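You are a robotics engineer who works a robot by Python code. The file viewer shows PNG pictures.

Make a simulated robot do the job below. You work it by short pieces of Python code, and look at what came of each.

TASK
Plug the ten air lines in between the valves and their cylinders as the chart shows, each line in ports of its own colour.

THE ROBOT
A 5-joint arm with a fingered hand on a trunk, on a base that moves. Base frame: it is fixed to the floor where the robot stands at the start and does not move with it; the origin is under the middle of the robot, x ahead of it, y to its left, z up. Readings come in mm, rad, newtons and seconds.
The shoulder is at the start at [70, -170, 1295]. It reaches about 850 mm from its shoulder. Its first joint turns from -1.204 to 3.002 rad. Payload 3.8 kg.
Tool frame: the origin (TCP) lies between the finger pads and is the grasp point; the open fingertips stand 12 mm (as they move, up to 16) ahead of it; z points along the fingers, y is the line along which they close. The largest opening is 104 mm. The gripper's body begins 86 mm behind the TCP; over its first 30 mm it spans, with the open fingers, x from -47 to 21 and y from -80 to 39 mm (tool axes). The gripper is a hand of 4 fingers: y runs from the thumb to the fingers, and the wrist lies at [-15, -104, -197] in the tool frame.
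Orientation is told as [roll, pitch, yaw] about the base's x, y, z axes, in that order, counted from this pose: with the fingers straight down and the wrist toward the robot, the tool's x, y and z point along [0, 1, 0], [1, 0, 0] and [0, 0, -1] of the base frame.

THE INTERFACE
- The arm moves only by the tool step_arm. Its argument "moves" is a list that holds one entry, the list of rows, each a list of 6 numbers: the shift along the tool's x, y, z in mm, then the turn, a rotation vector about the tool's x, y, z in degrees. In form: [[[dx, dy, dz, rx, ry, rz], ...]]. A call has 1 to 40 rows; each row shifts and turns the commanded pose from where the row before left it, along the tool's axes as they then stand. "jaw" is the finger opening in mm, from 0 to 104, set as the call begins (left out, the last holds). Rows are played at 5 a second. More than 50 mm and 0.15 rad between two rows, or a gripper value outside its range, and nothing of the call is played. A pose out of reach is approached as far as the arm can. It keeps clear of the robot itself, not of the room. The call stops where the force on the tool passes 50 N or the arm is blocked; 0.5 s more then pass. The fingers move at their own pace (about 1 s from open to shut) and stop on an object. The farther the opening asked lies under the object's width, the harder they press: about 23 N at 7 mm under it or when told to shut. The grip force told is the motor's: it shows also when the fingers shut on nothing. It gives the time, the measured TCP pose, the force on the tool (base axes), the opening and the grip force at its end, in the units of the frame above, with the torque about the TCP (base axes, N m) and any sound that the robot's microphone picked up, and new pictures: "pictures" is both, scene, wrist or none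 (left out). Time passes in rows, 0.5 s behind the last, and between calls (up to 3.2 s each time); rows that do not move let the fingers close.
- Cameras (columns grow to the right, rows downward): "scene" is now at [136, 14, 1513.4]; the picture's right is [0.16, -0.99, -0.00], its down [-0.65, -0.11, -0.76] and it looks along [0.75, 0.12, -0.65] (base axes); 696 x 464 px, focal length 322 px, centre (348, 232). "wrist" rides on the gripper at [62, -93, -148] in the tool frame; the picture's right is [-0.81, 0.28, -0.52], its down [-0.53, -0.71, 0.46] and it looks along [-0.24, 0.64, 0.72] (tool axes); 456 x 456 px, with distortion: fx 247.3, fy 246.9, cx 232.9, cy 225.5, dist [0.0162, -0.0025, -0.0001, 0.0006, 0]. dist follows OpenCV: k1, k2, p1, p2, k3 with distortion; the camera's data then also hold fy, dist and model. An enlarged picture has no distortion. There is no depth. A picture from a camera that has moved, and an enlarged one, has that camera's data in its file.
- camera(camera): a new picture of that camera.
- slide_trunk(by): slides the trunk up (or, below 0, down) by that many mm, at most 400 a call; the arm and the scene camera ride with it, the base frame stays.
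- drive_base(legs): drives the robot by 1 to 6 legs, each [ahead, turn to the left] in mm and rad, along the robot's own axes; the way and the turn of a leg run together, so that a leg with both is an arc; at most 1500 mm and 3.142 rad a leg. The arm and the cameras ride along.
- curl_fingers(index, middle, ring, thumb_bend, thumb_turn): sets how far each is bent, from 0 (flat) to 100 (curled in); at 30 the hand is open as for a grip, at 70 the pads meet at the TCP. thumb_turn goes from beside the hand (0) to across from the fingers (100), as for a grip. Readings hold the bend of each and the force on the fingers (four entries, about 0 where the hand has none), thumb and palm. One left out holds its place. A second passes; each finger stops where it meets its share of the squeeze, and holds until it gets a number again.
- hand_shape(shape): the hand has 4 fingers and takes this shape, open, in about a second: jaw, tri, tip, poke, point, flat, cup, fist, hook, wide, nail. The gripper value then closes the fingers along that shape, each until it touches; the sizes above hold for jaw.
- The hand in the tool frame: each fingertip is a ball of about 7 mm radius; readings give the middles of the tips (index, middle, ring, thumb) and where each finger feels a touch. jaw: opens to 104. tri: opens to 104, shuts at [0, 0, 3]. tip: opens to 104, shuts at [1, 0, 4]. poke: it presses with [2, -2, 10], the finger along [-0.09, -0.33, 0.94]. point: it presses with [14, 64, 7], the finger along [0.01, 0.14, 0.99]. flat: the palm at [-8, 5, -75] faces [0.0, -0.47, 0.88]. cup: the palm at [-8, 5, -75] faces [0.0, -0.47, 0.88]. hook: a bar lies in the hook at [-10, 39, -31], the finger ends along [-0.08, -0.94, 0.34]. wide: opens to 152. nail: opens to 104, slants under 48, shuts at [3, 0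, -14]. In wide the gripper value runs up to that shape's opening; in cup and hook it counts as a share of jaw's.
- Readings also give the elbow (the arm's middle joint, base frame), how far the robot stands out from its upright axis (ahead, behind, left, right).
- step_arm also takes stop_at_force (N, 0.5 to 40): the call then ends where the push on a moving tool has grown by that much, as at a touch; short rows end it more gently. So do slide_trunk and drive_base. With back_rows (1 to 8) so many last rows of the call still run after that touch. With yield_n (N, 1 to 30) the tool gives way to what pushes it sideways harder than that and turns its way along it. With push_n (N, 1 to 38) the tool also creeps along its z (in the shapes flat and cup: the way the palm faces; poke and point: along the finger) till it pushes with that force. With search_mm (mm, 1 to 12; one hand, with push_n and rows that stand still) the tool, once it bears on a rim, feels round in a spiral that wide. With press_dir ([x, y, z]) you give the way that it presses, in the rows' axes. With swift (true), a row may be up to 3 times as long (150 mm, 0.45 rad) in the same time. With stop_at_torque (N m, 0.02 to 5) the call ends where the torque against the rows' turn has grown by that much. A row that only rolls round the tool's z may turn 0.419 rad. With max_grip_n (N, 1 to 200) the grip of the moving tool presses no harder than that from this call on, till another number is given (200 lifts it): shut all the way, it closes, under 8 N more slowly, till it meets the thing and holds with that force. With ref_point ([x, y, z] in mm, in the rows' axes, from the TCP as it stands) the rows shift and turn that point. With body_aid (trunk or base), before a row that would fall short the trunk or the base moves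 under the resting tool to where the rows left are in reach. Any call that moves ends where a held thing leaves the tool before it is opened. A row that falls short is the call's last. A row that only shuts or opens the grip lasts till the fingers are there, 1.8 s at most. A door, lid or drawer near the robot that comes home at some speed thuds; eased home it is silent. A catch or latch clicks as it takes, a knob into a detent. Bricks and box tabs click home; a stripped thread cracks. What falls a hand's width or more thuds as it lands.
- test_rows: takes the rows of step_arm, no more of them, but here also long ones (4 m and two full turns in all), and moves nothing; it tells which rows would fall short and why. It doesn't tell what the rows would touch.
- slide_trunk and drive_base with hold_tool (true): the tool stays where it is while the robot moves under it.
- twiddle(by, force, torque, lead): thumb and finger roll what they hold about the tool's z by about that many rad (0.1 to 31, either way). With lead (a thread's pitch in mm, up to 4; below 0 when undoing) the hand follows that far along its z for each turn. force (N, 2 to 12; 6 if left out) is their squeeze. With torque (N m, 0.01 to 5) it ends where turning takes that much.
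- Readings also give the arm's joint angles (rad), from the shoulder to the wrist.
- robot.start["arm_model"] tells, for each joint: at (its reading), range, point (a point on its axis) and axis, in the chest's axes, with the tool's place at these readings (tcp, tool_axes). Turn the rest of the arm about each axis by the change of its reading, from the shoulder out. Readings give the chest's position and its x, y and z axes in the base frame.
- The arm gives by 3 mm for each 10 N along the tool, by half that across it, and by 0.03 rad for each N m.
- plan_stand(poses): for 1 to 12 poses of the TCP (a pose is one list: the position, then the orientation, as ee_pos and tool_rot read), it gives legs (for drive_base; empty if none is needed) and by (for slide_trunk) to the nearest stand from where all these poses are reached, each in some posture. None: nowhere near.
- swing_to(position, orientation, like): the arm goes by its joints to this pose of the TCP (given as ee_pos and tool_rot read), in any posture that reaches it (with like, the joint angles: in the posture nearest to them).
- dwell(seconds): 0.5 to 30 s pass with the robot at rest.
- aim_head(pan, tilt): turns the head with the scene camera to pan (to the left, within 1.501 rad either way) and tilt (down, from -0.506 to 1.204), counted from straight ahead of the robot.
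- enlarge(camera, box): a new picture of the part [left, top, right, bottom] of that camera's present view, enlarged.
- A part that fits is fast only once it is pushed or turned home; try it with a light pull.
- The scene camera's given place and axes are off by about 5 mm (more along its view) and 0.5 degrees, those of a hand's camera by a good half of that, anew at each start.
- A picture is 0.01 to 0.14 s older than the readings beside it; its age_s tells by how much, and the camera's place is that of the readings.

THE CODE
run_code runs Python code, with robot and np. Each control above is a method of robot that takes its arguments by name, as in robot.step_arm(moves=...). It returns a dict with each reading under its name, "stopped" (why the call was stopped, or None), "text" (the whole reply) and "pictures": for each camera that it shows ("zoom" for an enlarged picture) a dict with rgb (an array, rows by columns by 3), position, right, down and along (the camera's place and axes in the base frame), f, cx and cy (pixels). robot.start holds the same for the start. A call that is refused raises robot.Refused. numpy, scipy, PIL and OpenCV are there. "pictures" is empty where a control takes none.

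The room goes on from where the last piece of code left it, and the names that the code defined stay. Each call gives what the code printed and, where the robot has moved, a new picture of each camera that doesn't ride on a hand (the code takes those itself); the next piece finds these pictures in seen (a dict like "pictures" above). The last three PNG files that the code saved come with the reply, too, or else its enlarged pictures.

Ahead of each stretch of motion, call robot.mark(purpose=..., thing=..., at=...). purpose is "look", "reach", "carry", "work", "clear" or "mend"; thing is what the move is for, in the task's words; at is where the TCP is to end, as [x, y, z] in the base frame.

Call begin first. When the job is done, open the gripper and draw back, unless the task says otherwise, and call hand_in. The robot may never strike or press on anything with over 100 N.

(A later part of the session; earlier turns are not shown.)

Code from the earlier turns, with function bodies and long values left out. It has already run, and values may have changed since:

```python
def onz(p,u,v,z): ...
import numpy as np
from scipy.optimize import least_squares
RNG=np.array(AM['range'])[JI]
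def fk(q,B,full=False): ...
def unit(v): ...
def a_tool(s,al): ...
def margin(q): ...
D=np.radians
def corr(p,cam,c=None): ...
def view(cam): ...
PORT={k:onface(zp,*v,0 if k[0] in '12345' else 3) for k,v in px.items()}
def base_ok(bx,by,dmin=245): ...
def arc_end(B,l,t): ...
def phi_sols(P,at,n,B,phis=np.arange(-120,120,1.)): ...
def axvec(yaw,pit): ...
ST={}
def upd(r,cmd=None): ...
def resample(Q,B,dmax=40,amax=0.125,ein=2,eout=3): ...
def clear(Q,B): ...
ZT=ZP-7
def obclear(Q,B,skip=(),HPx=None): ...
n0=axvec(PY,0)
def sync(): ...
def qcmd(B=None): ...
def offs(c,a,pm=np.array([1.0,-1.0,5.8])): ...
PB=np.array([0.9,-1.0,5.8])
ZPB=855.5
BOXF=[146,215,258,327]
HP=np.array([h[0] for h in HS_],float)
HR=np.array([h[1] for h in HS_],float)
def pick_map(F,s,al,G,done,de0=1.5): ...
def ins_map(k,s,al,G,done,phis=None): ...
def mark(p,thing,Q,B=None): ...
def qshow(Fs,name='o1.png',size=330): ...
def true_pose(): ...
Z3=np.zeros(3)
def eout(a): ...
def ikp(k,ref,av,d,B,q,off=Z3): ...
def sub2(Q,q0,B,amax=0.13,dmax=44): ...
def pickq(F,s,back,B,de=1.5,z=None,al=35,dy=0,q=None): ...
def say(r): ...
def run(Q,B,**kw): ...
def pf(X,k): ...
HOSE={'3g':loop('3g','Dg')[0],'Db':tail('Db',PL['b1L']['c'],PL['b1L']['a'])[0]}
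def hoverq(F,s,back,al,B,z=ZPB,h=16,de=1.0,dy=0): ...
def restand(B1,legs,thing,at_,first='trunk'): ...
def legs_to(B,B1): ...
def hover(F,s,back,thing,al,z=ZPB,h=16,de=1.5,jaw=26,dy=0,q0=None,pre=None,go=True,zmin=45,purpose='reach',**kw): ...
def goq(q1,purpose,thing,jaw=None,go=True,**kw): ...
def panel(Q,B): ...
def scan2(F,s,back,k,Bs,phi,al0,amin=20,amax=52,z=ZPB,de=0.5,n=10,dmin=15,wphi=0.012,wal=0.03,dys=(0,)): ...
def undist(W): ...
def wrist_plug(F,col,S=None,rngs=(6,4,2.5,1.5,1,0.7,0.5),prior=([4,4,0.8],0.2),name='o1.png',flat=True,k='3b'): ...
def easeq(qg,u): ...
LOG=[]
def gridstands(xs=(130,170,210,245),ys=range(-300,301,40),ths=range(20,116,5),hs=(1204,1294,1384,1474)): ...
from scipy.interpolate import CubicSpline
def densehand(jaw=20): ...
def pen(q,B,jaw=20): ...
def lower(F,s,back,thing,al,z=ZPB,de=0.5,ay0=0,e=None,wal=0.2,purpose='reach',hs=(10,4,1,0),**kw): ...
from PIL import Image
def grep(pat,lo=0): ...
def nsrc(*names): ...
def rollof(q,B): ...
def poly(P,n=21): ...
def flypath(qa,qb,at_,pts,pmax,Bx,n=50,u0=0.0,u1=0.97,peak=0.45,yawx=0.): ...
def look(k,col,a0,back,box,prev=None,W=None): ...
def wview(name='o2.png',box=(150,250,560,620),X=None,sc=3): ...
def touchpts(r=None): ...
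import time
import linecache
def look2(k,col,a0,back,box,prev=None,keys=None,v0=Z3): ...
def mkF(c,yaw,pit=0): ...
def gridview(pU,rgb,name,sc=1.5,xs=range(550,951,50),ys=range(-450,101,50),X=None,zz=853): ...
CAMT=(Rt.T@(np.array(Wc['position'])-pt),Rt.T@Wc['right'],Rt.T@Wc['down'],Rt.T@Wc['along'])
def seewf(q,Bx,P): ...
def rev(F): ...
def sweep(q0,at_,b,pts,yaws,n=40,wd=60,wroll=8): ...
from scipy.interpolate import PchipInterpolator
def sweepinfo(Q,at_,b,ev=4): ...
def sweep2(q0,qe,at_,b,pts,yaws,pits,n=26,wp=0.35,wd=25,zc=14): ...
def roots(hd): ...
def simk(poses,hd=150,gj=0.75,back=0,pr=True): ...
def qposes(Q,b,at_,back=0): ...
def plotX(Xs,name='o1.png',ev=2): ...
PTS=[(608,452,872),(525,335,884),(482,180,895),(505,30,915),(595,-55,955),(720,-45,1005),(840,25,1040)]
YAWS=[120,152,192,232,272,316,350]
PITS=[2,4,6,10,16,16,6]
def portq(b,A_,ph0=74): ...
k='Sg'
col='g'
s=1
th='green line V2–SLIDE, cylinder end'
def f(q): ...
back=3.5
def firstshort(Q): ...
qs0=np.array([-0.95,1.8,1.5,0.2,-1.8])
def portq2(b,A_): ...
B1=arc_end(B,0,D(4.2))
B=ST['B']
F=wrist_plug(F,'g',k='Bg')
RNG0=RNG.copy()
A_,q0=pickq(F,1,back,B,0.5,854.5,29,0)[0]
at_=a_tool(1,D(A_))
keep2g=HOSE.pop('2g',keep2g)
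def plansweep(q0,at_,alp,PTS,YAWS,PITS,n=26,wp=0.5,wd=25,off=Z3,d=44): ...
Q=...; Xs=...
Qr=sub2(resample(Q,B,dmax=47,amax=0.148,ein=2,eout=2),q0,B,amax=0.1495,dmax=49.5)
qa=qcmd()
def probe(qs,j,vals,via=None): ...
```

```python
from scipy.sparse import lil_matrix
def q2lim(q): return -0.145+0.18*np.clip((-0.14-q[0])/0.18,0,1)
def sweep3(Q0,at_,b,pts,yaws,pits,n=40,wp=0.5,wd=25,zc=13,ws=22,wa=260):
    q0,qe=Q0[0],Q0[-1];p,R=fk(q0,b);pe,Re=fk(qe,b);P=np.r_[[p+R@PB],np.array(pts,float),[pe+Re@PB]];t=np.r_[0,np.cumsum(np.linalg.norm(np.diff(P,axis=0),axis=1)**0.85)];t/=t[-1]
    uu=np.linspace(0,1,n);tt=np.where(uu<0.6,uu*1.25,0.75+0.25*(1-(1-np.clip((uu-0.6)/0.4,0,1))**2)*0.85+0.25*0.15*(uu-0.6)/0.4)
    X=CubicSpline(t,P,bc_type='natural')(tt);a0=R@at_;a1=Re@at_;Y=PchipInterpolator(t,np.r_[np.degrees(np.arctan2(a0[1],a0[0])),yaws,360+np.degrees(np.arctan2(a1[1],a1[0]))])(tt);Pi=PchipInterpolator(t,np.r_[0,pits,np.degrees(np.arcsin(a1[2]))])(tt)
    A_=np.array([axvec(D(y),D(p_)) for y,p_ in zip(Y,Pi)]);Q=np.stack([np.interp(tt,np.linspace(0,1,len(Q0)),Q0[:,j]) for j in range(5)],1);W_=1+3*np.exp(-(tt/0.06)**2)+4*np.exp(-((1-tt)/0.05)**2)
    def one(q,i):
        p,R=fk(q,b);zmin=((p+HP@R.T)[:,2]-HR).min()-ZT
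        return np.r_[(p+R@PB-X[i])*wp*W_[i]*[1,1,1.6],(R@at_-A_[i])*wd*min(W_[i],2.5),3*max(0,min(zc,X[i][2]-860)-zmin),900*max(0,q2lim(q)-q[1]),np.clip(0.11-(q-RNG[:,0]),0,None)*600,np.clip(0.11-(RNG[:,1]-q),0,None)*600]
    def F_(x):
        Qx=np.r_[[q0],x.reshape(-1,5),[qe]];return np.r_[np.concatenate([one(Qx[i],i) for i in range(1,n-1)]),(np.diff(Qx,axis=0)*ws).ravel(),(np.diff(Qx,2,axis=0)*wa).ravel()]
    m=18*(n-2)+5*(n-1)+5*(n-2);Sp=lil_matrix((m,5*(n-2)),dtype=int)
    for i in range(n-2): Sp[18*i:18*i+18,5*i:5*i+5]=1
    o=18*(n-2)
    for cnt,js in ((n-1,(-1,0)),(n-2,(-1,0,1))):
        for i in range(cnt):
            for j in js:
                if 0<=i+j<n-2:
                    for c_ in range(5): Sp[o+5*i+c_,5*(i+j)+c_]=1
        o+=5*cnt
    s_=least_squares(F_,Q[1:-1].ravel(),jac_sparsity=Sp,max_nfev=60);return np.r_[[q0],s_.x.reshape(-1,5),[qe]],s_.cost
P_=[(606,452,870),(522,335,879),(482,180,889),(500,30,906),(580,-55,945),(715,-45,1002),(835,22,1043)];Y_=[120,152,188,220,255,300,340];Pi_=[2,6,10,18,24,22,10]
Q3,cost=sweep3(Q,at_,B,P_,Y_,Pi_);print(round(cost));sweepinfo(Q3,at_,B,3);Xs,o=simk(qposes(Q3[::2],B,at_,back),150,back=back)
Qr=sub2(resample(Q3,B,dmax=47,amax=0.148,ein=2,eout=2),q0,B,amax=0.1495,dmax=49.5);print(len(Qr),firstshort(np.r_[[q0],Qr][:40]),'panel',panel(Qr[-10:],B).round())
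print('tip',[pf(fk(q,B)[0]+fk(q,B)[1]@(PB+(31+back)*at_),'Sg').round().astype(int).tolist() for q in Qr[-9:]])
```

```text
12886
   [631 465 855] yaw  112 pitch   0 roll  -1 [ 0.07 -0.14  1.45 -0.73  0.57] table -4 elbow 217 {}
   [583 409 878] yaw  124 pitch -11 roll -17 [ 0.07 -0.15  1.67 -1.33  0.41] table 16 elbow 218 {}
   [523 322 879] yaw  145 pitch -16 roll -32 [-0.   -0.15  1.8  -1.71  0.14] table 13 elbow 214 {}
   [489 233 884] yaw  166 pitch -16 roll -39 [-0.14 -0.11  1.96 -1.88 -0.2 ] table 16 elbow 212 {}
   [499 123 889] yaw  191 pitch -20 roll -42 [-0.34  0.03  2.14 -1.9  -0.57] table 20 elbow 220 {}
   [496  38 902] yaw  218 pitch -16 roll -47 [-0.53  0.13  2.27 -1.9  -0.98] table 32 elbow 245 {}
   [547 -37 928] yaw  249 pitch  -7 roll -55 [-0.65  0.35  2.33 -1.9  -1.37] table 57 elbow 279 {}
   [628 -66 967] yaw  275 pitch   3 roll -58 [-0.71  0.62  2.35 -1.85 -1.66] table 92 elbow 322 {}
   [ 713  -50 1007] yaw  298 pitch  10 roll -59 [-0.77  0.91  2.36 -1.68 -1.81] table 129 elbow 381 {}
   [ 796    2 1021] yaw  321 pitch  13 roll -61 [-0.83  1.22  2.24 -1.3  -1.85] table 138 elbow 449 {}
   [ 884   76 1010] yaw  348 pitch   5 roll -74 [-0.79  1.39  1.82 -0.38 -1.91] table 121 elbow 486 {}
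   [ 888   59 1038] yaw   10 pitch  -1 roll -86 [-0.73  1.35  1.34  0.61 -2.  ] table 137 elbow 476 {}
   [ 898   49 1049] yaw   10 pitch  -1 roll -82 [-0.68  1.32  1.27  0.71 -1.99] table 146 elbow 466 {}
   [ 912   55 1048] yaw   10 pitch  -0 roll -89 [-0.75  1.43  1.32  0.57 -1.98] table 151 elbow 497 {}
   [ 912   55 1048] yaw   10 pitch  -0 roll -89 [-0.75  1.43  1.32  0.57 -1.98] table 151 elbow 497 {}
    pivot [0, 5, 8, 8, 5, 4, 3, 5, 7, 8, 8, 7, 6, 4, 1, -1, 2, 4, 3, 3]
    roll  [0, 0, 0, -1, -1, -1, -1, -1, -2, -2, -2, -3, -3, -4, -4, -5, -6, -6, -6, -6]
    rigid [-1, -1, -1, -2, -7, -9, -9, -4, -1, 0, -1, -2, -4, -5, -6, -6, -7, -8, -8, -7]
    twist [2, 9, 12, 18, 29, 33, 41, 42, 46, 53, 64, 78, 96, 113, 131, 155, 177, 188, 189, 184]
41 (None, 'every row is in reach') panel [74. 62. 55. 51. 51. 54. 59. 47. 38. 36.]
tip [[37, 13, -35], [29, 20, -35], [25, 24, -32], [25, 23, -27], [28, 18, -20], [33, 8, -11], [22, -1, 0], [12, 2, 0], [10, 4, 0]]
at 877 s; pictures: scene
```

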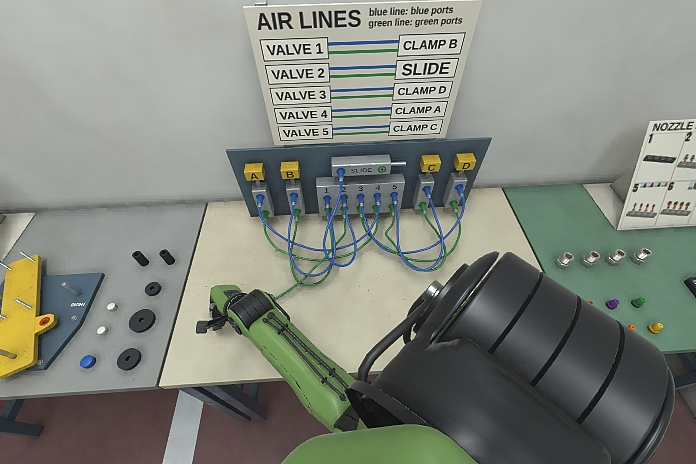

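```python
B2=B+[0,0,0,23];print([portq2(B2,a_) for a_ in (14,18,23,28,33)])
def planall(q0,at_,b,alp,off=Z3,d=43):
    atp=a_tool(1,D(alp));qe=ikp('Sg',PB+back*atp,atp,d-back,b,ikp('Sg',PB,atp,32,b,qs0),off);RNG[1,0]=-0.275
    try: Q,_=sweep2(q0,qe,at_,b,P_[1:],Y_[1:],Pi_[1:],wp=0.5,n=20)
    finally: RNG[:]=RNG0
    Q3,cost=sweep3(Q,at_,b,P_[1:],Y_[1:],Pi_[1:],n=36);Qr=sub2(resample(Q3,b,dmax=48,amax=0.149,ein=2,eout=2),q0,b,amax=0.1498,dmax=49.8);return Q3,Qr,cost,atp
Q3,Qr,cost,atp=planall(q0,at_,B2,23);print(round(cost),len(Qr));sweepinfo(Q3,at_,B2,3);Xs,o=simk(qposes(np.r_[[q0],Q3[::2]],B2,at_,back),150,back=back);plotX(Xs,'o1.png',1)
print(firstshort(np.r_[[q0],Qr][:40]),'panel',panel(Qr[-10:],B2).round(),'\ntip',[pf(fk(q,B2)[0]+fk(q,B2)[1]@(PB+(31+back)*at_),'Sg').round().astype(int).tolist() for q in Qr[-9:]],np.abs(np.diff(Qr,axis=0)).max(0).round(2))
print('chord',[round(np.linalg.norm(c_-23*a_-(PORT['2g']-36*n0))) for c_,a_,_,_ in qposes(Q3[::2],B2,at_,back)])
```

```text
['(66 m0.07 se0.19/0.17)', '(68 m0.11 se0.21/0.20)', '(71 m0.16 se0.25/0.26)', '(75 m0.21 se0.32/0.36)', '(80 m0.25 se0.45/0.57)']
5836 38
   [631 465 878] yaw  112 pitch   0 roll  -1 [ 0.07 -0.14  1.45 -0.73  0.57] table 19 elbow 240 {}
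   [564 381 876] yaw  130 pitch -14 roll -18 [ 0.   -0.15  1.68 -1.31  0.3 ] table 14 elbow 238 {}
   [504 290 882] yaw  156 pitch -17 roll -34 [-0.07 -0.15  1.8  -1.69 -0.04] table 16 elbow 236 {}
   [485 185 887] yaw  181 pitch -15 roll -42 [-0.2  -0.07  1.94 -1.88 -0.43] table 19 elbow 236 {}
   [493  74 894] yaw  208 pitch -14 roll -47 [-0.4   0.07  2.09 -1.9  -0.84] table 25 elbow 250 {}
   [526 -16 918] yaw  238 pitch  -7 roll -52 [-0.57  0.25  2.2  -1.9  -1.27] table 47 elbow 280 {}
   [608 -64 957] yaw  269 pitch   3 roll -54 [-0.65  0.51  2.26 -1.86 -1.67] table 86 elbow 320 {}
   [706 -50 998] yaw  297 pitch  10 roll -54 [-0.68  0.78  2.27 -1.71 -1.97] table 125 elbow 367 {}
   [ 781  -10 1029] yaw  321 pitch  17 roll -52 [-0.71  1.02  2.23 -1.46 -2.15] table 150 elbow 419 {}
   [ 835   22 1044] yaw  339 pitch  21 roll -49 [-0.75  1.23  2.13 -1.2  -2.21] table 162 elbow 469 {}
   [ 877   41 1048] yaw  348 pitch  21 roll -50 [-0.8   1.39  1.99 -0.91 -2.16] table 164 elbow 510 {}
   [ 916   62 1042] yaw  356 pitch  12 roll -64 [-0.82  1.5   1.72 -0.33 -2.02] table 158 elbow 535 {}
   [ 913   55 1048] yaw   10 pitch  -2 roll -76 [-0.88  1.58  1.41  0.37 -1.94] table 160 elbow 553 {}
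    pivot [3, 3, 7, 9, 6, 4, 3, 4, 6, 7, 7, 7, 6, 4, 3, 2, 1, 0, 2]
    roll  [0, 0, 0, 0, -1, -1, -1, -1, -2, -2, -2, -3, -3, -4, -4, -4, -4, -5, -5]
    rigid [-1, -1, 0, 0, -6, -7, -7, -4, -1, 0, -1, -2, -3, -4, -4, -3, -4, -4, -5]
    twist [0, 0, 6, 11, 26, 35, 39, 42, 45, 52, 62, 78, 97, 113, 123, 127, 131, 139, 158]
(None, 'every row is in reach') panel [119.  88.  62.  45.  35.  29.  27.  30.  33.  35.] 
tip [[66, -28, 11], [40, -16, 10], [22, -7, 7], [11, 0, 2], [4, 4, -1], [2, 7, -3], [4, 7, -3], [7, 5, -2], [9, 4, -1]] [0.07 0.12 0.1  0.2  0.14]
chord [404, 400, 403, 414, 415, 407, 411, 413, 398, 368, 323, 278, 241, 214, 195, 181, 165, 162]
at 877 s; pictures: scene, o1.png
```

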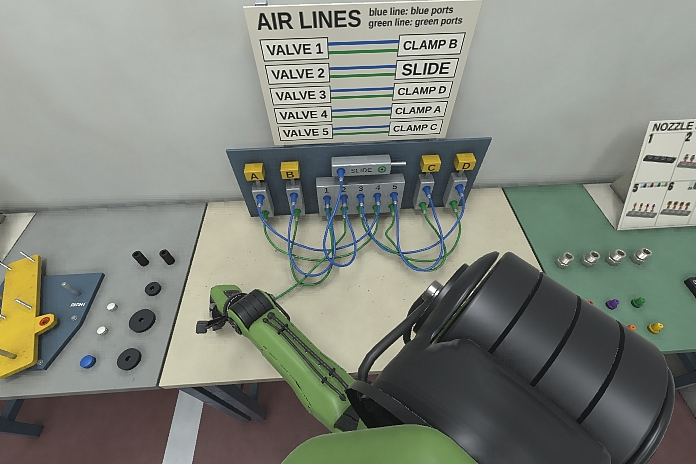

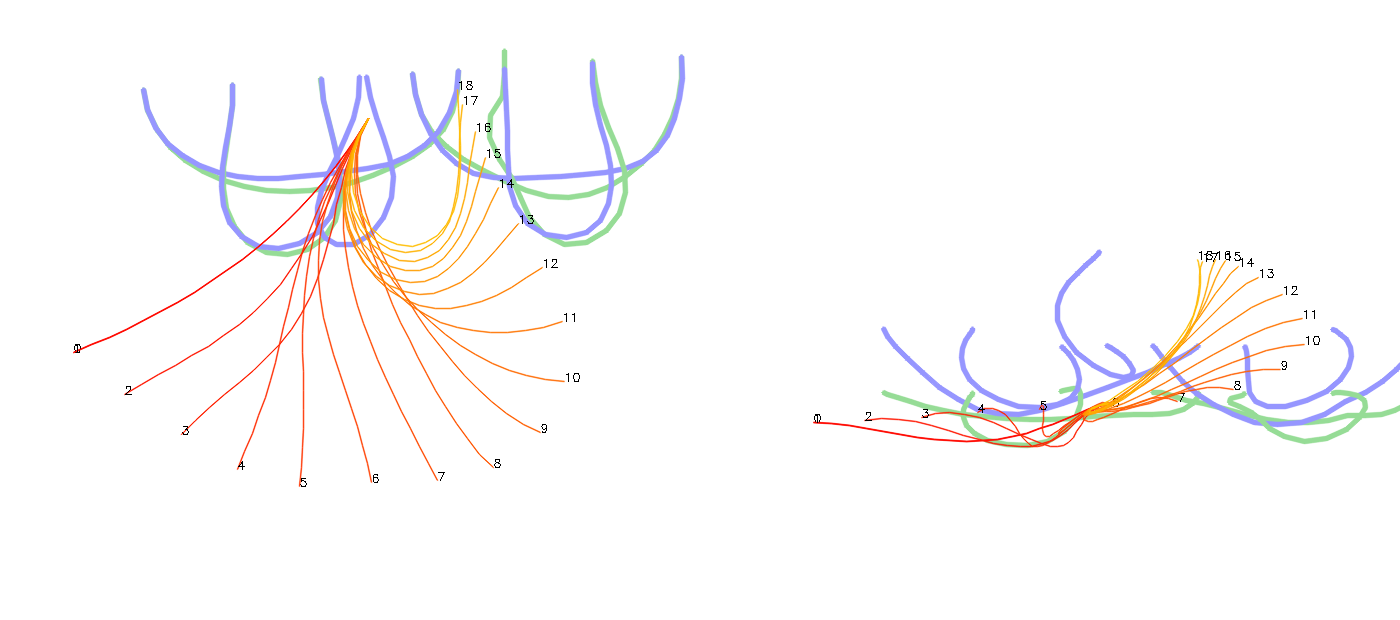

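```python
src=''.join(linecache.cache[sweep3.__code__.co_filename][2]).split("P_=[(606")[0].replace("900*max(0,q2lim(q)-q[1]),","900*max(0,q2lim(q)-q[1])+5*max(0,min(22,10+1.5*(n-1-i))-(PORT['Sg']-p-R@(PB+34.5*at_))@n0),");exec(src)
Q3,Qr,cost,atp=planall(q0,at_,B2,23);print(round(cost),len(Qr),firstshort(np.r_[[q0],Qr][:40]),'\ntip',[pf(fk(q,B2)[0]+fk(q,B2)[1]@(PB+(31+back)*at_),'Sg').round().astype(int).tolist() for q in Qr[-9:]])
HOSE['2g']=keep2g;e=F['e']*0.8
qg,A=lower(F,s,back,th,30,z=854.8,e=e,de=0.5,ay0=0,wal=0.5,jaw=19)
print(qg.round(2));F3=wrist_plug(F,'g',k='Bg',rngs=(3,2,1.5,1,0.7,0.5),prior=([3,3,0.8],0.05));print(offs(ST['R'].T@(F3['c']-ST['p']),ST['R'].T@F3['a']),ST['r']['finger forces'])
```

```text
6385 39 (None, 'every row is in reach') 
tip [[60, -25, 12], [36, -15, 10], [20, -6, 6], [13, 2, 1], [9, 8, -4], [8, 11, -5], [8, 9, -5], [8, 6, -3], [9, 4, -1]]
  t 878.0 F [-0.6 -1.6  5.8] w 16.5 g 0.1 stop None heard None
tip centres above table [8.5 9.6] F [-0.6 -1.6  5.8] [1.6, 0.1, 0.0, 0.1, 3.4, 0.0]
alpha 29.9 flat 30 ay -0.1 tips (along, side) [(-3.8, -16.4), (-3.4, 15.4)] touch [[-5.2, 17.1, 11.3], None, None, [-5.3, -19.1, 11.9]] [0.5, 15.2, 4.1] [1.3, -16.6, 3.5]
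[ 0.06 -0.14  1.47 -0.74  0.57]
   portfix [0. 0. 0.] []
c [629.  467.7 857.2] yaw 111.9 pit 0.1 n [121] med [0.06] moved [-0.3 -0.2 -0.1] e [0.6 1.2 2. ]
alpha 29.8 out 0.4 along 2.4 y -0.5 [1.6, 0.1, 0.0, 0.1, 3.4, 0.0]
at 878 s; pictures: scene, w.png, o1.png
```

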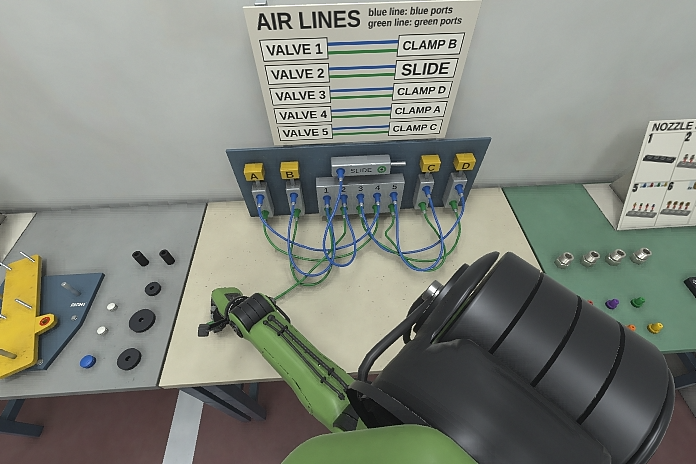

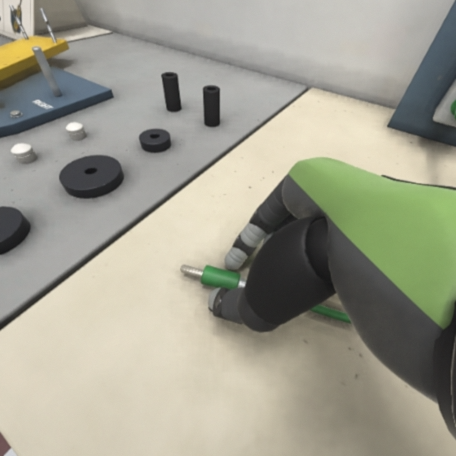

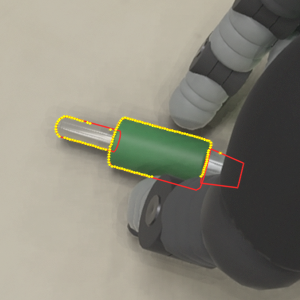

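```python
ks=sorted(int(x[4:]) for x in linecache.cache if x.startswith('code') and x[4:].isdigit())
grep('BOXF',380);print();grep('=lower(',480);print(ZPB)
```

```text
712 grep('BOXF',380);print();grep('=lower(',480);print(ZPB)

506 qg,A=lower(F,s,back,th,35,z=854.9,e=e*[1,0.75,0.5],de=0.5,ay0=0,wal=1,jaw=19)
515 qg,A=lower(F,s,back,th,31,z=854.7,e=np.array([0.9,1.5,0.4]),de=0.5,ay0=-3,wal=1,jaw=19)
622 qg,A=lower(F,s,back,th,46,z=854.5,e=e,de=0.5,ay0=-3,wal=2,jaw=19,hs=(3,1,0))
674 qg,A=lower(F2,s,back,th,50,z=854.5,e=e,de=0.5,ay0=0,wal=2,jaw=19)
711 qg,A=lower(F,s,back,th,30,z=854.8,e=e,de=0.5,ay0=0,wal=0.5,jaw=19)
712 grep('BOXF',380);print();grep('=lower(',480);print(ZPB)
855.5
at 878 s; pictures: none, as the robot has not moved
```

```python
def seat(r,a_):
    tp=touchpts(r)
    if tp is None: return None
    ft=np.array(r['fingertips']);o=[(tp[0]-ft[0])@eout(a_),(tp[1]-ft[3])@eout(a_)];print('   seat by touch',np.round(o,1),r['fingertips'][0],r['fingertips'][3],r['finger forces']);return float(np.mean(o))
def ends(Qd,b,q0,ein=2,eout_=2): return sub2(resample(Qd,b,dmax=48,amax=0.149,ein=ein,eout=eout_),q0,b,amax=0.1498,dmax=49.8)
back=3.0;at_=a_tool(1,D(A));keep2g=HOSE.pop('2g');qc=easeq(qg,-0.3);e=np.array([0,1.5,-0.5]);KEYS=['Sg','Sb','4b','3b'];LOG.clear()
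Q3,Qr,cost,atp=planall(qc,at_,B2,24,off=-e);HOSE['2g']=keep2g;im_=int(np.argmin([np.linalg.norm(fk(q,B2)[0][:2]-[565,-45]) for q in Q3]));Qa=ends(Q3[:im_+1],B2,qc,2,1);Qb=ends(Q3[im_:],B2,Qa[-1],1,2)
print(im_,len(Qa),len(Qb),firstshort(np.r_[[qc],Qa,Qb][:40]),fk(Qa[-1],B2)[0].round());ok1=ok2=False
if firstshort(np.r_[[qc],Qa,Qb][:40])[0] is None:
    mark('carry',th,[Q3[-1]]);robot.mark(purpose='carry',thing=th,at=fk(Q3[-1],B2)[0].round().tolist())
    r=run(np.array([qc,qc]),B,jaw=0,max_grip_n=14);s0=seat(r,at_)
    r=robot.slide_trunk(by=23.);upd(r);say(r);sync();B=ST['B'];s1=seat(r,at_);G=look(k,col,at_,back,BOXF,None,None);LOG.append(G)
    if s1 is not None and s1<1.8 and not r['stopped']:
        r=run(Qa,B,max_grip_n=14);s2=seat(r,at_)
        if not r['stopped']:
            G=look(k,col,G['a'],back,BOXF,None,None);LOG.append(G)
            if s2 is not None and s2<2.0 and s2<max(s1,0.5)+1.0:
                r=run(Qb,B);s3=seat(r,G['a'])
                if not r['stopped']: G=look2(k,col,G['a'],back,BOXF,None,KEYS,Z3)
    qshow(LOG,'o1.png');v=np.zeros(3);pW8=wview(box=(0,0,684,684),sc=1,name='o2.png')
```

```text
17 20 19 (None, 'every row is in reach') [574. -51. 945.]
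  t 878.9 F [-1.1 -0.5  3.8] w 8.3 g 14.4 stop None heard None
   seat by touch [0.6 3.7] [3.0, 10.2, 5.0] [1.9, -11.7, 3.1] [13.0, 0.1, 0.0, 0.1, 17.2, 0.0]
  t 880.1 F [ 0.  -0.7 -0.4] w 7.1 g 6.5 stop None heard None
   sync: meas-cmd [ 1.   0.  -0.3] [-2. -2.  1.]
   seat by touch [0.1 1.7] [0.9, 11.7, 3.8] [4.3, -11.7, 3.3] [6.3, 0.1, 0.1, 0.0, 6.2, 0.0]
  look n 91/94 ports 0 sh 2.4 tip depth -307.1 off [ 460.  -173.6] dir 56.3 -0.3 | alpha 29.9 out 2.6 along 3.9 y 1.6 ay 7
  t 884.5 F [0.1 1.1 0.6] w 7.7 g 6.1 stop None heard None
   seat by touch [1.5 2.8] [2.0, 10.1, 4.0] [1.8, -11.8, 2.4] [5.0, 0.1, 0.0, 0.0, 5.0, 0.1]
  look n 71/83 ports 0 sh 3.3 tip depth -396.2 off [-120.6 -107.2] dir -53.8 2.3 | alpha 24.1 out 4.0 along 3.3 y 0.1 ay 1
at 885 s; pictures: scene, o1.png, o2.png
```

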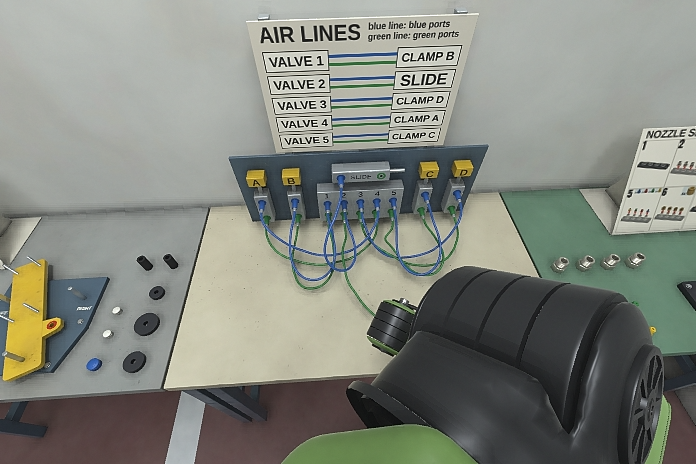

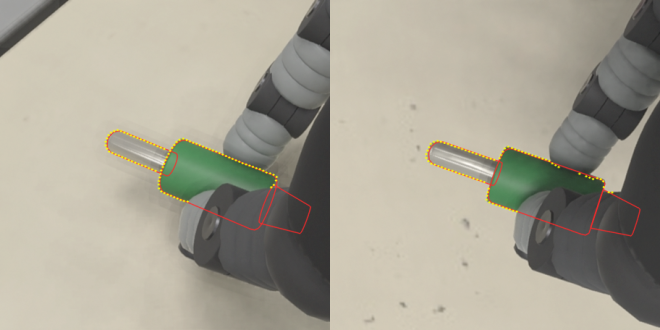

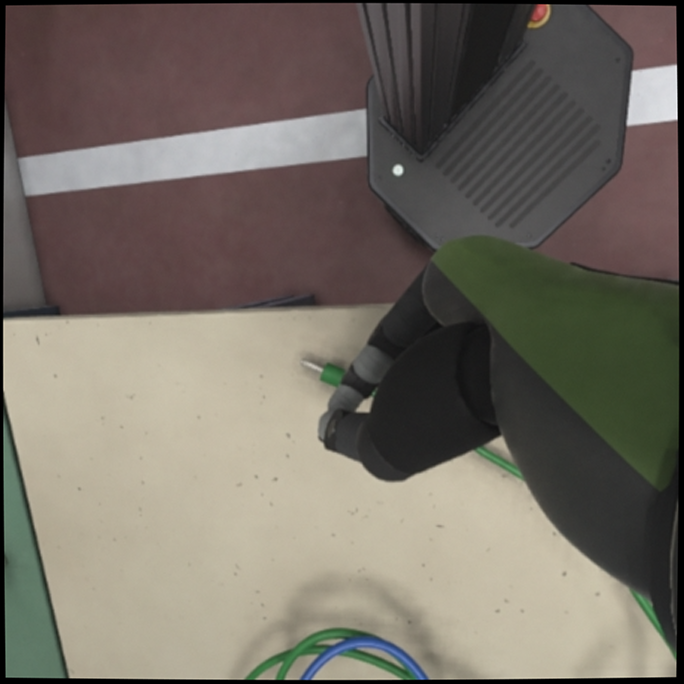

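```python
W=true_pose();U=undist(W);pU=corr(U,'wrist');c0=onz(pU,338,376,857.3);tip=onz(pU,304,362,857);a0=unit(tip-c0);print(c0.round(),tip.round(),np.linalg.norm(tip-c0))
F0=mkF(tip-31*a0,np.degrees(np.arctan2(a0[1],a0[0])));F=wrist_plug(F0,'g',k='Cb');gridview(pU,U['rgb'],'o2.png',xs=range(500,951,50),ys=range(-300,201,50))
S=view('scene');zs=robot.enlarge(camera='scene',box=[290,190,446,330])['pictures']['zoom'];Image.fromarray(zs['rgb']).resize((zs['rgb'].shape[1]*3//2,zs['rgb'].shape[0]*3//2),Image.LANCZOS).save('o3.png')
```

```text
[581. -71. 857.] [572. -96. 857.] 26.545836354821727
   portfix [0. 0. 0.] []
c [582.3 -69.5 857.3] yaw -110.5 pit 0.0 n [80] med [0.04] moved [ 0.2 -2.6 -0.1] e [-1.6  1.8  0.7]
at 885 s; pictures: o1.png, o2.png, o3.png
```

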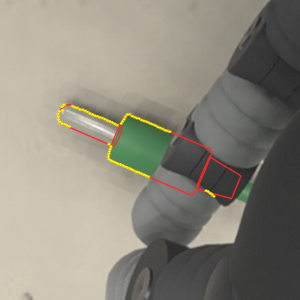

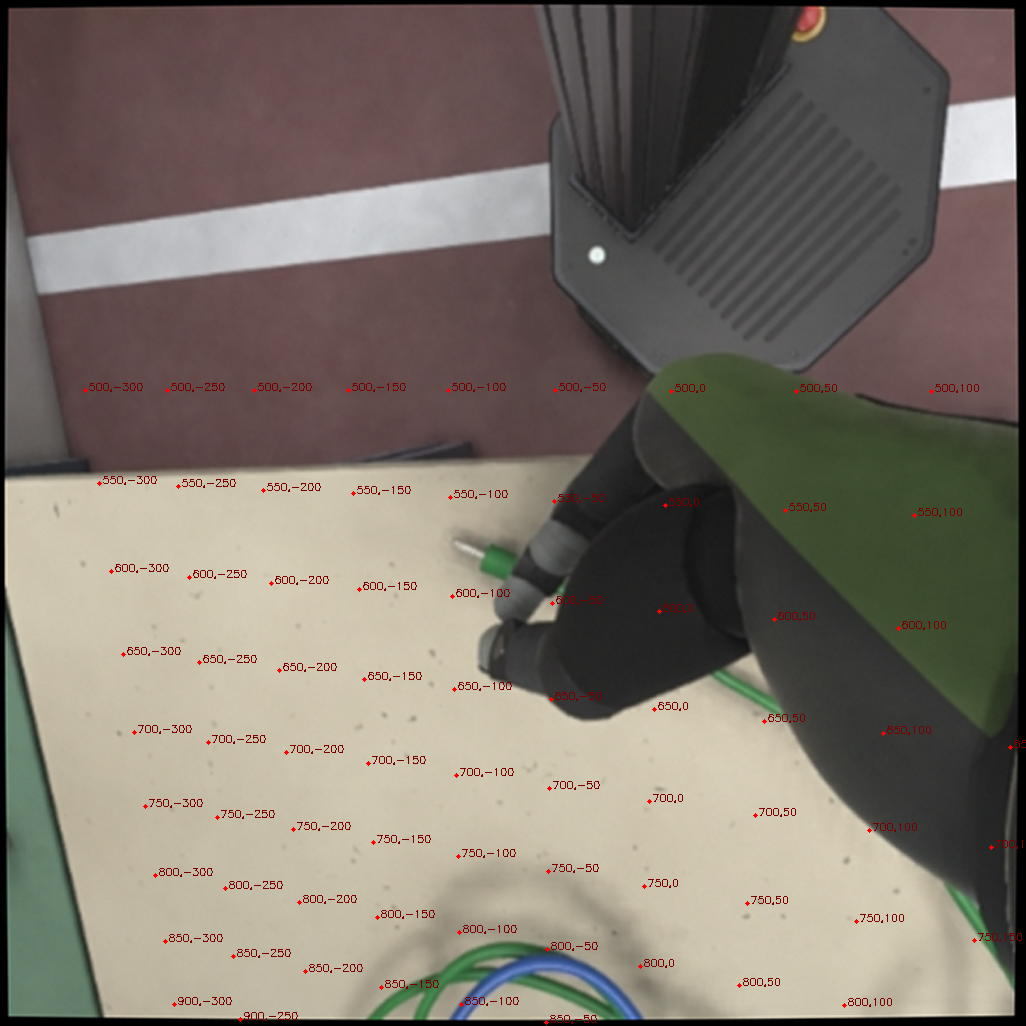

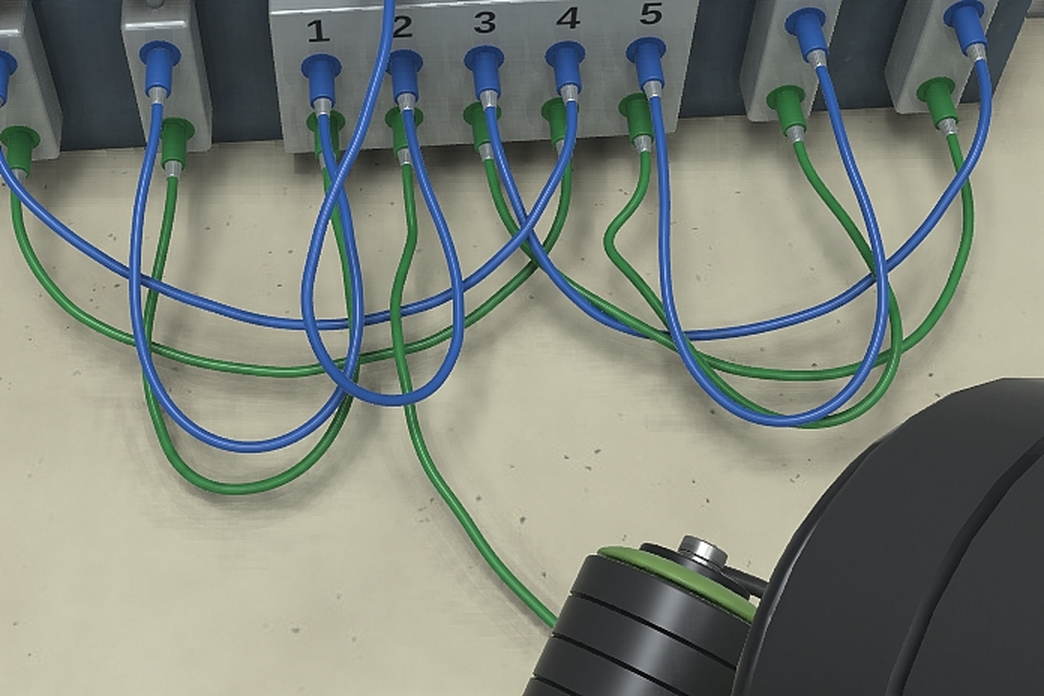

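```python
upd(ST['r']);sync();B=ST['B'];s=-1;back=3.5
HOSE['2g']=poly([(914,154,907),(893,152,902),(872,152,899),(850,160,900),(825,165,897),(780,160,878),(735,148,858),(690,110,853),(650,62,853),(615,10,853),(590,-48,857)],21);X2=poly(HOSE['2g'],21);print(np.linalg.norm(np.diff(X2,axis=0),axis=1).sum())
keep2g=HOSE.pop('2g');a_=F['a'];Fq=dict(c=F['c']+18*a_,a=a_,yaw=F['yaw'])
Bs=gridstands(xs=(10,50,90,130,170,210,240),ys=range(-260,461,30),ths=range(0,106,4),hs=(1160,1205,1250,1295,1340,1385,1430,1474));Gs=np.array([b[1] for b in Bs]).T;best=np.full(len(Bs),np.inf);t0=time.time()
for al in (45,48,51,54): c1,p1,Q1=pick_map(Fq,-1,al,Gs,['Dg']);best=np.minimum(best,c1+0.05*np.abs(p1))
i=np.where(np.isfinite(best))[0];print(len(i),time.time()-t0);PK=[Bs[j] for j in i]
c2,p2,Q2=ins_map('Sg',-1,44,Gs[:,i],['Dg'],phis=np.arange(-75,20,3.));j=np.where(np.isfinite(c2))[0];print(len(j),np.histogram(p2[j],bins=np.arange(-78,25,12))[0])
sel=[(PK[x][0],PK[x][1],PK[x][2]*0.4) for x in j];o_=scan2(F,-1,back,'Sg',sel,(-40,39),48,amin=43,amax=56,z=854.5,n=20,wphi=0.005,dys=(0,3));HOSE['2g']=keep2g;print(time.time()-t0)
```

```text
sync: meas-cmd [-0.6 -0.3  1.6] [2. 4. 1.]
440.26575707959927
2078 1.6041500568389893
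130 [108  22   0   0   0   0   0   0]
0 0.96 3 [130. 340.] 24 1250 al 48.2 dy 0 [-0.5  1.1  2.  -1.7  0.9] (279, 106) phi -31.0 [-0.9  2.3  1.1  0.4  0.6] m 0.22 se 0.16 panel 9 (45, 44)
1 0.96 3 [130. 370.] 20 1250 al 46.8 dy 0 [-0.4  1.1  2.  -1.7  0.8] (280, 106) phi -76.0 [ 0.8  0.6  1.2 -1.4 -2.3] m 0.50 se 0.22 panel 9 (14, 5)
2 0.97 3 [130. 340.] 24 1250 al 48.2 dy 3 [-0.5  1.1  2.  -1.7  0.9] (281, 109) phi -31.0 [-0.9  2.3  1.1  0.4  0.6] m 0.22 se 0.16 panel 9 (45, 44)
3 0.99 3 [130. 340.] 24 1250 al 48.2 dy 0 [-0.5  1.1  2.  -1.7  0.9] (279, 106) phi -76.0 [ 0.8  0.6  1.3 -1.5 -2.3] m 0.46 se 0.20 panel 9 (15, 5)
4 1.00 3 [170. 340.] 20 1250 al 44.3 dy 0 [-0.6  1.1  2.1 -1.7  1. ] (281, 107) phi -25.0 [-0.9  2.3  1.2  0.4  0.6] m 0.23 se 0.16 panel 9 (50, 49)
5 1.00 3 [130. 400.] 16 1250 al 45.4 dy 0 [-0.4  1.   1.9 -1.6  0.8] (280, 107) phi -73.0 [ 0.9  0.5  1.1 -1.4 -2.3] m 0.53 se 0.24 panel 9 (12, 5)
6 1.00 3 [130. 430.] 12 1205 al 49.2 dy 0 [-0.3  1.1  1.9 -1.6  0.6] (279, 106) phi -76.0 [ 1.   0.5  1.  -1.4 -2.5] m 0.50 se 0.25 panel 9 (17, 7)
7 1.00 3 [130. 340.] 24 1250 al 48.2 dy 3 [-0.5  1.1  2.  -1.7  0.9] (281, 109) phi -76.0 [ 0.8  0.6  1.3 -1.5 -2.3] m 0.46 se 0.20 panel 9 (15, 5)
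8 1.00 3 [130. 400.] 12 1205 al 45.9 dy 0 [-0.2  1.   2.  -1.7  0.6] (280, 107) phi -70.0 [ 1.1  0.4  1.  -1.4 -2.4] m 0.45 se 0.26 panel 9 (14, 8)
9 1.01 3 [170. 340.] 20 1250 al 44.3 dy 0 [-0.6  1.1  2.1 -1.7  1. ] (281, 107) phi -73.0 [ 0.7  0.5  1.4 -1.6 -2.2] m 0.32 se 0.18 panel 9 (11, 4)
10 1.03 3 [ 90. 340.] 28 1295 al 45.1 dy 0 [-0.5  1.   1.8 -1.6  0.9] (280, 107) phi -73.0 [ 0.8  0.6  0.9 -1.3 -2.2] m 0.64 se 0.26 panel 9 (11, 4)
11 1.03 3 [130. 340.] 20 1250 al 43.0 dy 0 [-0.4  1.   2.  -1.7  0.8] (281, 107) phi -67.0 [ 0.9  0.5  1.1 -1.5 -2.2] m 0.41 se 0.23 panel 9 (10, 8)
12 1.03 3 [170. 340.] 20 1250 al 44.3 dy 3 [-0.6  1.1  2.2 -1.7  1. ] (282, 109) phi -25.0 [-0.9  2.3  1.2  0.4  0.6] m 0.23 se 0.16 panel 9 (50, 49)
13 1.03 3 [ 90. 340.] 24 1250 al 46.2 dy 0 [-0.4  1.   1.9 -1.7  0.8] (280, 107) phi -73.0 [ 1.   0.6  1.  -1.3 -2.3] m 0.55 se 0.26 panel 9 (14, 7)
14 1.04 3 [130. 430.] 8 1160 al 48.6 dy 0 [-0.1  1.   2.  -1.7  0.4] (279, 106) phi -70.0 [ 1.2  0.4  0.9 -1.4 -2.5] m 0.46 se 0.28 panel 9 (17, 9)
15 1.04 3 [130. 370.] 20 1250 al 47.1 dy 3 [-0.5  1.1  2.  -1.6  0.9] (282, 109) phi -76.0 [ 0.8  0.6  1.2 -1.4 -2.3] m 0.50 se 0.21 panel 9 (14, 5)
16 1.04 3 [130. 460.] 12 1250 al 46.6 dy 0 [-0.3  1.   1.8 -1.4  0.6] (280, 107) phi -76.0 [ 1.   0.5  0.9 -1.2 -2.5] m 0.53 se 0.27 panel 9 (13, 4)
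17 1.04 3 [130. 370.] 16 1205 al 47.4 dy 0 [-0.3  1.   2.1 -1.8  0.7] (280, 106) phi -70.0 [ 1.   0.5  1.1 -1.5 -2.4] m 0.41 se 0.23 panel 9 (16, 7)
18 1.05 3 [170. 340.] 20 1250 al 44.3 dy 3 [-0.6  1.1  2.2 -1.7  1. ] (282, 109) phi -73.0 [ 0.7  0.5  1.4 -1.6 -2.2] m 0.32 se 0.18 panel 9 (11, 4)
19 1.05 3 [130. 370.] 16 1205 al 48.1 dy 3 [-0.3  1.1  2.1 -1.7  0.7] (281, 109) phi -73.0 [ 1.   0.5  1.2 -1.5 -2.4] m 0.42 se 0.23 panel 9 (17, 7)
14.473766565322876
at 885 s; pictures: scene
```

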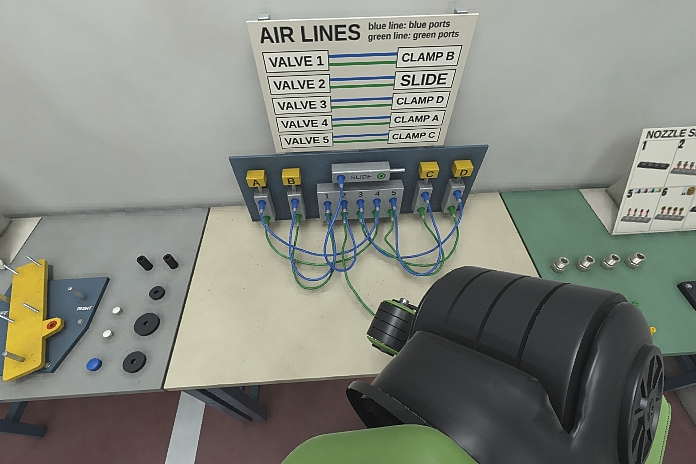

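```python
b=np.array([130,340,D(24),1250.]);A_,q0=pickq(F,-1,back,b,0.5,854.5,48,0)[0];at_=a_tool(-1,D(A_));keep2g=HOSE.pop('2g')
def pensweep(q0,qe,at_,b,P_,Y_,Pi_,n=26,**kw):
    Q=flypath(q0,qe,at_,P_,12,b,n=n,u1=1.0)
    p,R=fk(q0,b);a0=R@at_;y0=np.degrees(np.arctan2(a0[1],a0[0]));Y=[y-360 for y in Y_]
    src_=sweep4(Q,at_,b,P_,Y,Pi_,n=n,**kw);return src_
src=''.join(linecache.cache[[c for c in linecache.cache if c.startswith('code') and 'def sweep3' in ''.join(linecache.cache[c][2]) and 'P_=[(606' in ''.join(linecache.cache[c][2])][0]][2]).split("P_=[(606")[0]
src=src.replace('def sweep3','def sweep4').replace("360+np.degrees(np.arctan2(a1[1],a1[0]))","np.degrees(np.arctan2(a1[1],a1[0]))").replace("900*max(0,q2lim(q)-q[1]),","900*max(0,q2lim(q)-q[1])+5*max(0,min(22,10+1.5*(n-1-i))-(PORT['Sg']-p-R@(PB+34.5*at_))@n0),").replace("tt=np.where(uu<0.6,uu*1.25,0.75+0.25*(1-(1-np.clip((uu-0.6)/0.4,0,1))**2)*0.85+0.25*0.15*(uu-0.6)/0.4)","tt=1-(1-uu)**1.3").replace("(tt/0.06)","(tt/0.1)");exec(src)
P_=[(592,-72,880),(650,-75,935),(740,-45,995),(840,20,1040)];Y_=[252,275,305,342];Pi_=[8,20,26,16];RS={}
for al in (A_-4,):
  for ph,qi in phi_sols(PORT['Sg']-35*n0,a_tool(-1,D(al)),n0,b,np.arange(-90,20,1.)):
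    atp=a_tool(-1,D(al));qe=ikp('Sg',PB+back*atp,atp,41,b,qi);Q,cost=pensweep(q0,qe,at_,b,P_,Y_,Pi_);Qr=ends(Q,b,q0);RS[int(ph)]=Q
    print('phi',ph,'cost',round(cost),'rows',len(Qr),'end',pen(qe,b,14),pen(ikp('Sg',PB,atp,17,b,qe),b,14),'panel',panel([ikp('Sg',PB,atp,17,b,qe)],b).round());sweepinfo(Q,at_,b,4);Xs,o=simk(qposes(Q[::2],b,at_,back),165,back=back)
HOSE['2g']=keep2g
```

```text
phi -75.0 cost 205 rows 18 end {'2b': 11} {'2b': 5, 'pl': 9} panel [9.]
   [583 -66 854] yaw  250 pitch  -0 roll  -1 [-0.5   1.06  2.01 -1.74  0.91] table -4 elbow 241 {}
   [626 -76 917] yaw  266 pitch  16 roll -15 [-0.34  1.1   1.99 -1.8   0.32] table 56 elbow 243 {}
   [694 -65 966] yaw  289 pitch  21 roll -29 [-0.13  1.07  1.94 -1.7  -0.25] table 92 elbow 233 {}
   [ 757  -35 1005] yaw  312 pitch  22 roll -41 [ 0.07  0.97  1.89 -1.61 -0.8 ] table 121 elbow 212 {}
   [ 814    3 1032] yaw  333 pitch  19 roll -53 [ 0.28  0.84  1.8  -1.56 -1.31] table 141 elbow 191 {}
   [ 866   34 1044] yaw  348 pitch  12 roll -65 [ 0.48  0.72  1.65 -1.54 -1.76] table 150 elbow 187 {}
   [ 905   53 1048] yaw  358 pitch   2 roll -75 [ 0.66  0.64  1.45 -1.56 -2.11] table 156 elbow 203 {}
   [ 912   55 1048] yaw  360 pitch  -1 roll -76 [ 0.7   0.63  1.4  -1.58 -2.18] table 157 elbow 209 {'2b': 11}
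    pivot [0, -1, -2, -2, -2, -3, -3, -3, -3, -2, -2, -2, -1]
    roll  [0, 0, 0, 0, 0, 0, -1, -1, -1, -1, -1, -1, -1]
    rigid [-1, -3, -3, -3, -3, -3, -3, -3, -3, -3, -3, -4, -5]
    twist [2, -1, -2, -1, 2, 8, 15, 23, 30, 35, 39, 42, 44]
phi -30.0 cost 597 rows 19 end {} {} panel [9.]
   [583 -66 854] yaw  250 pitch  -0 roll  -1 [-0.5   1.06  2.01 -1.74  0.91] table -4 elbow 241 {}
   [626 -77 917] yaw  267 pitch  14 roll  -8 [-0.5   1.22  2.06 -1.71  0.59] table 58 elbow 282 {}
   [694 -65 967] yaw  289 pitch  23 roll -15 [-0.48  1.35  2.05 -1.52  0.32] table 103 elbow 321 {}
   [ 756  -35 1005] yaw  309 pitch  27 roll -19 [-0.47  1.48  2.03 -1.28  0.15] table 135 elbow 358 {}
   [ 817    5 1031] yaw  326 pitch  27 roll -19 [-0.47  1.61  1.94 -0.93  0.15] table 161 elbow 398 {}
   [ 875   37 1042] yaw  343 pitch  20 roll -17 [-0.52  1.79  1.7  -0.35  0.3 ] table 178 elbow 449 {}
   [ 906   52 1048] yaw  360 pitch   2 roll -23 [-0.75  2.12  1.29  0.35  0.54] table 184 elbow 508 {}
   [ 912   55 1048] yaw    2 pitch  -4 roll -26 [-0.84  2.21  1.16  0.51  0.6 ] table 184 elbow 513 {}
    pivot [0, -2, -2, -3, -3, -3, -4, -4, -4, -4, -4, -4, -5]
    roll  [0, 0, 0, 0, -1, -1, -1, -2, -2, -2, -3, -3, -3]
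    rigid [-1, -3, -3, -2, -2, -1, -1, 0, 1, 2, 2, 0, -2]
    twist [2, 4, 7, 11, 17, 25, 34, 45, 57, 68, 79, 88, 93]
at 885 s; pictures: none, as the robot has not moved
```

```python
keep2g=HOSE.pop('2g');qs1=np.array([0.75,0.6,1.3,-1.55,-2.2]);nsrc('who')
for x,y,hd,h_ in ((130,340,24,1250),(130,340,22,1250),(130,340,20,1225),(110,340,22,1225),(130,370,18,1225),(110,310,26,1250),(130,310,24,1225),(150,340,20,1225)):
    b=np.array([x,y,D(hd),h_]);pk=[(dy,p_[0],margin(p_[1])) for dy in (-3,0,3) for p_ in pickq(F,-1,back,b,0.5,854.5,48,dy)[:1]];o=[]
    for al in (42,47):
        atp=a_tool(-1,D(al));q=ikp('Sg',PB,atp,30,b,qs1);qb=ikp('Sg',PB,atp,16,b,q);o.append((al,rollof(q,b),round(margin(qb),2),pen(qb,b,14)))
    print((x,y,hd,h_),[(a_,float(b_),round(float(c_),2)) for a_,b_,c_ in pk],o)
b=np.array([130,340,D(24),1250.]);qb=ikp('Sg',PB,a_tool(-1,D(46)),16,b,qs1);p,R,pts,axs=fk(qb,b,True);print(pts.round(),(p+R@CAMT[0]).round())
Hd,Rd=densehand(14);X=p+Hd@R.T;P=poly(HOSE['2b'],80);d=np.linalg.norm(X[:,None]-P[None],axis=2)-Rd[:,None]-3;i,j=np.unravel_index(d.argmin(),d.shape);print(d.min(),Hd[i].round(),Rd[i],X[i].round(),P[j].round())
HOSE['2g']=keep2g
```

```text
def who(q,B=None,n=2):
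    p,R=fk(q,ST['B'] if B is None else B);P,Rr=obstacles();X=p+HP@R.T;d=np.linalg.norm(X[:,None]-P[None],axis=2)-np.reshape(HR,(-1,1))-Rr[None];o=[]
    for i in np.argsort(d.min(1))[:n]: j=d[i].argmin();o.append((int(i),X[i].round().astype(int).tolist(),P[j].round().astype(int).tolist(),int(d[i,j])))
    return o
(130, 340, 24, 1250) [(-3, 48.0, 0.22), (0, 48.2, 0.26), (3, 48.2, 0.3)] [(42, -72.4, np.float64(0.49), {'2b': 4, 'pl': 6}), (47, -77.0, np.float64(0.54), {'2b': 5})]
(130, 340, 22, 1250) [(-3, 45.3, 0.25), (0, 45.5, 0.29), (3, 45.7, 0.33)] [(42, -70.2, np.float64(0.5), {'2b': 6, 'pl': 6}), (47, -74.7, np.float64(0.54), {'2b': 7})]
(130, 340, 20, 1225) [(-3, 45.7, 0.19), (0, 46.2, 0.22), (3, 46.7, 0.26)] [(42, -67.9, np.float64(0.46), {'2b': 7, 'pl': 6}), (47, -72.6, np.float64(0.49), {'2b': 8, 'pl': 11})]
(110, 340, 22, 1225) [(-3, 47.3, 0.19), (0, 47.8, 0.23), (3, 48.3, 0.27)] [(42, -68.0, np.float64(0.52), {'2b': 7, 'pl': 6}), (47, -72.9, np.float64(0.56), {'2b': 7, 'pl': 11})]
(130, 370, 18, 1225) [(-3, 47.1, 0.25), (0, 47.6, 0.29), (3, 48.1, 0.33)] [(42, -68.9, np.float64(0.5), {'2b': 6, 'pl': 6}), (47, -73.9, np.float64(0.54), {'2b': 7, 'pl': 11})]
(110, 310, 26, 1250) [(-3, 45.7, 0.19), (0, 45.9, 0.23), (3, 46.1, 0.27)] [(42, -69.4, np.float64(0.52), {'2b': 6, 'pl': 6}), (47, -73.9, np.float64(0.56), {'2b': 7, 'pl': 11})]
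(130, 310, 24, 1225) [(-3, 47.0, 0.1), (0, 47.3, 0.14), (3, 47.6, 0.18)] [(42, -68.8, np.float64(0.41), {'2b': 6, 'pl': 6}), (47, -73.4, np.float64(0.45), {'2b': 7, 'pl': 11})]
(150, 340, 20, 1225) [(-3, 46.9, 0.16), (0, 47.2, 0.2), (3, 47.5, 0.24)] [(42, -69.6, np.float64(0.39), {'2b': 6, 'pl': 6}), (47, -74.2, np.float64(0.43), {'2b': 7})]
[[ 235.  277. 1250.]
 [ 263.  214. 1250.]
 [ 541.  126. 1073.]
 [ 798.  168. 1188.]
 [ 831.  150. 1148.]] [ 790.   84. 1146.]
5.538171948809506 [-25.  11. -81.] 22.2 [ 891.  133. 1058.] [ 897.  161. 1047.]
at 885 s; pictures: none, as the robot has not moved
```

```python
B1=np.array([115,345,D(21.5),1228.]);legs,_=legs_to(B,B1);print(legs,base_ok(115,345));qhv,A_=hoverq(F,-1,back,48,B1,de=0.5,z=854.5);qa=qcmd();x=B.copy();Bs=[B.copy()]
for l,t in legs:
    Bs+=[arc_end(x,l*u,t*u) for u in np.linspace(0.125,1,8)];x=Bs[-1].copy()
Bs.append(B1)
def f(q): return np.r_[(q-qa)*40,(q-qhv)*50,(fk(q,B1)[0]-[590,-40,935])*[0.4,0.3,2],np.clip(0.15-(q-RNG[:,0]),0,None)*2000,np.clip(0.15-(RNG[:,1]-q),0,None)*2000]
qw=least_squares(f,(qa+qhv)/2).x;print(A_,qa.round(2),qw.round(2),qhv.round(2))
print([(fk(qw,b)[0].round().astype(int).tolist(),int(clear([qw],b)[0][0]),int(panel([qw],b)[0]),int(obclear([qw],b).min()),int(clear([qw],b)[2][0])) for b in Bs[::2]+[B1]])
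Q=goq(qw,'mend',th,jaw=19,go=False,zmin=55,fmin=40)
```

```text
[[0.0, 1.1610566221859138], [262.98110198263294, 0.0], [0.0, -1.602539384937382]] True
47.7 [-0.63  0.42  2.24 -1.89 -1.54] [-0.32  1.08  2.2  -1.86 -0.17] [-0.36  1.06  2.04 -1.82  0.76]
[([817, -39, 1128], 250, 129, 152, 409), ([832, 138, 1128], 250, 110, 69, 409), ([797, 312, 1128], 250, 133, 147, 409), ([713, 469, 1128], 250, 224, 236, 409), ([588, 595, 1128], 250, 379, 377, 409), ([562, 655, 1128], 250, 432, 431, 409), ([536, 715, 1128], 250, 488, 487, 409), ([510, 776, 1128], 250, 543, 546, 409), ([484, 836, 1128], 250, 600, 606, 409), ([646, 654, 1128], 250, 367, 381, 409), ([724, 422, 1128], 250, 197, 207, 409), ([706, 178, 1128], 250, 221, 124, 409), ([594, -39, 1128], 250, 318, 241, 409), ([594, -39, 934], 56, 305, 126, 215)]
rows 13 
 table [75, 83, 95, 108, 122, 137, 153, 171, 189, 208, 229, 243, 250] 
 face [361, 347, 326, 305, 280, 254, 229, 205, 182, 159, 135, 121, 114] 
 plugs [160, 151, 138, 125, 116, 113, 116, 121, 126, 133, 142, 149, 153] 
 elbow 305.0 every row is in reach
at 885 s; pictures: scene
```

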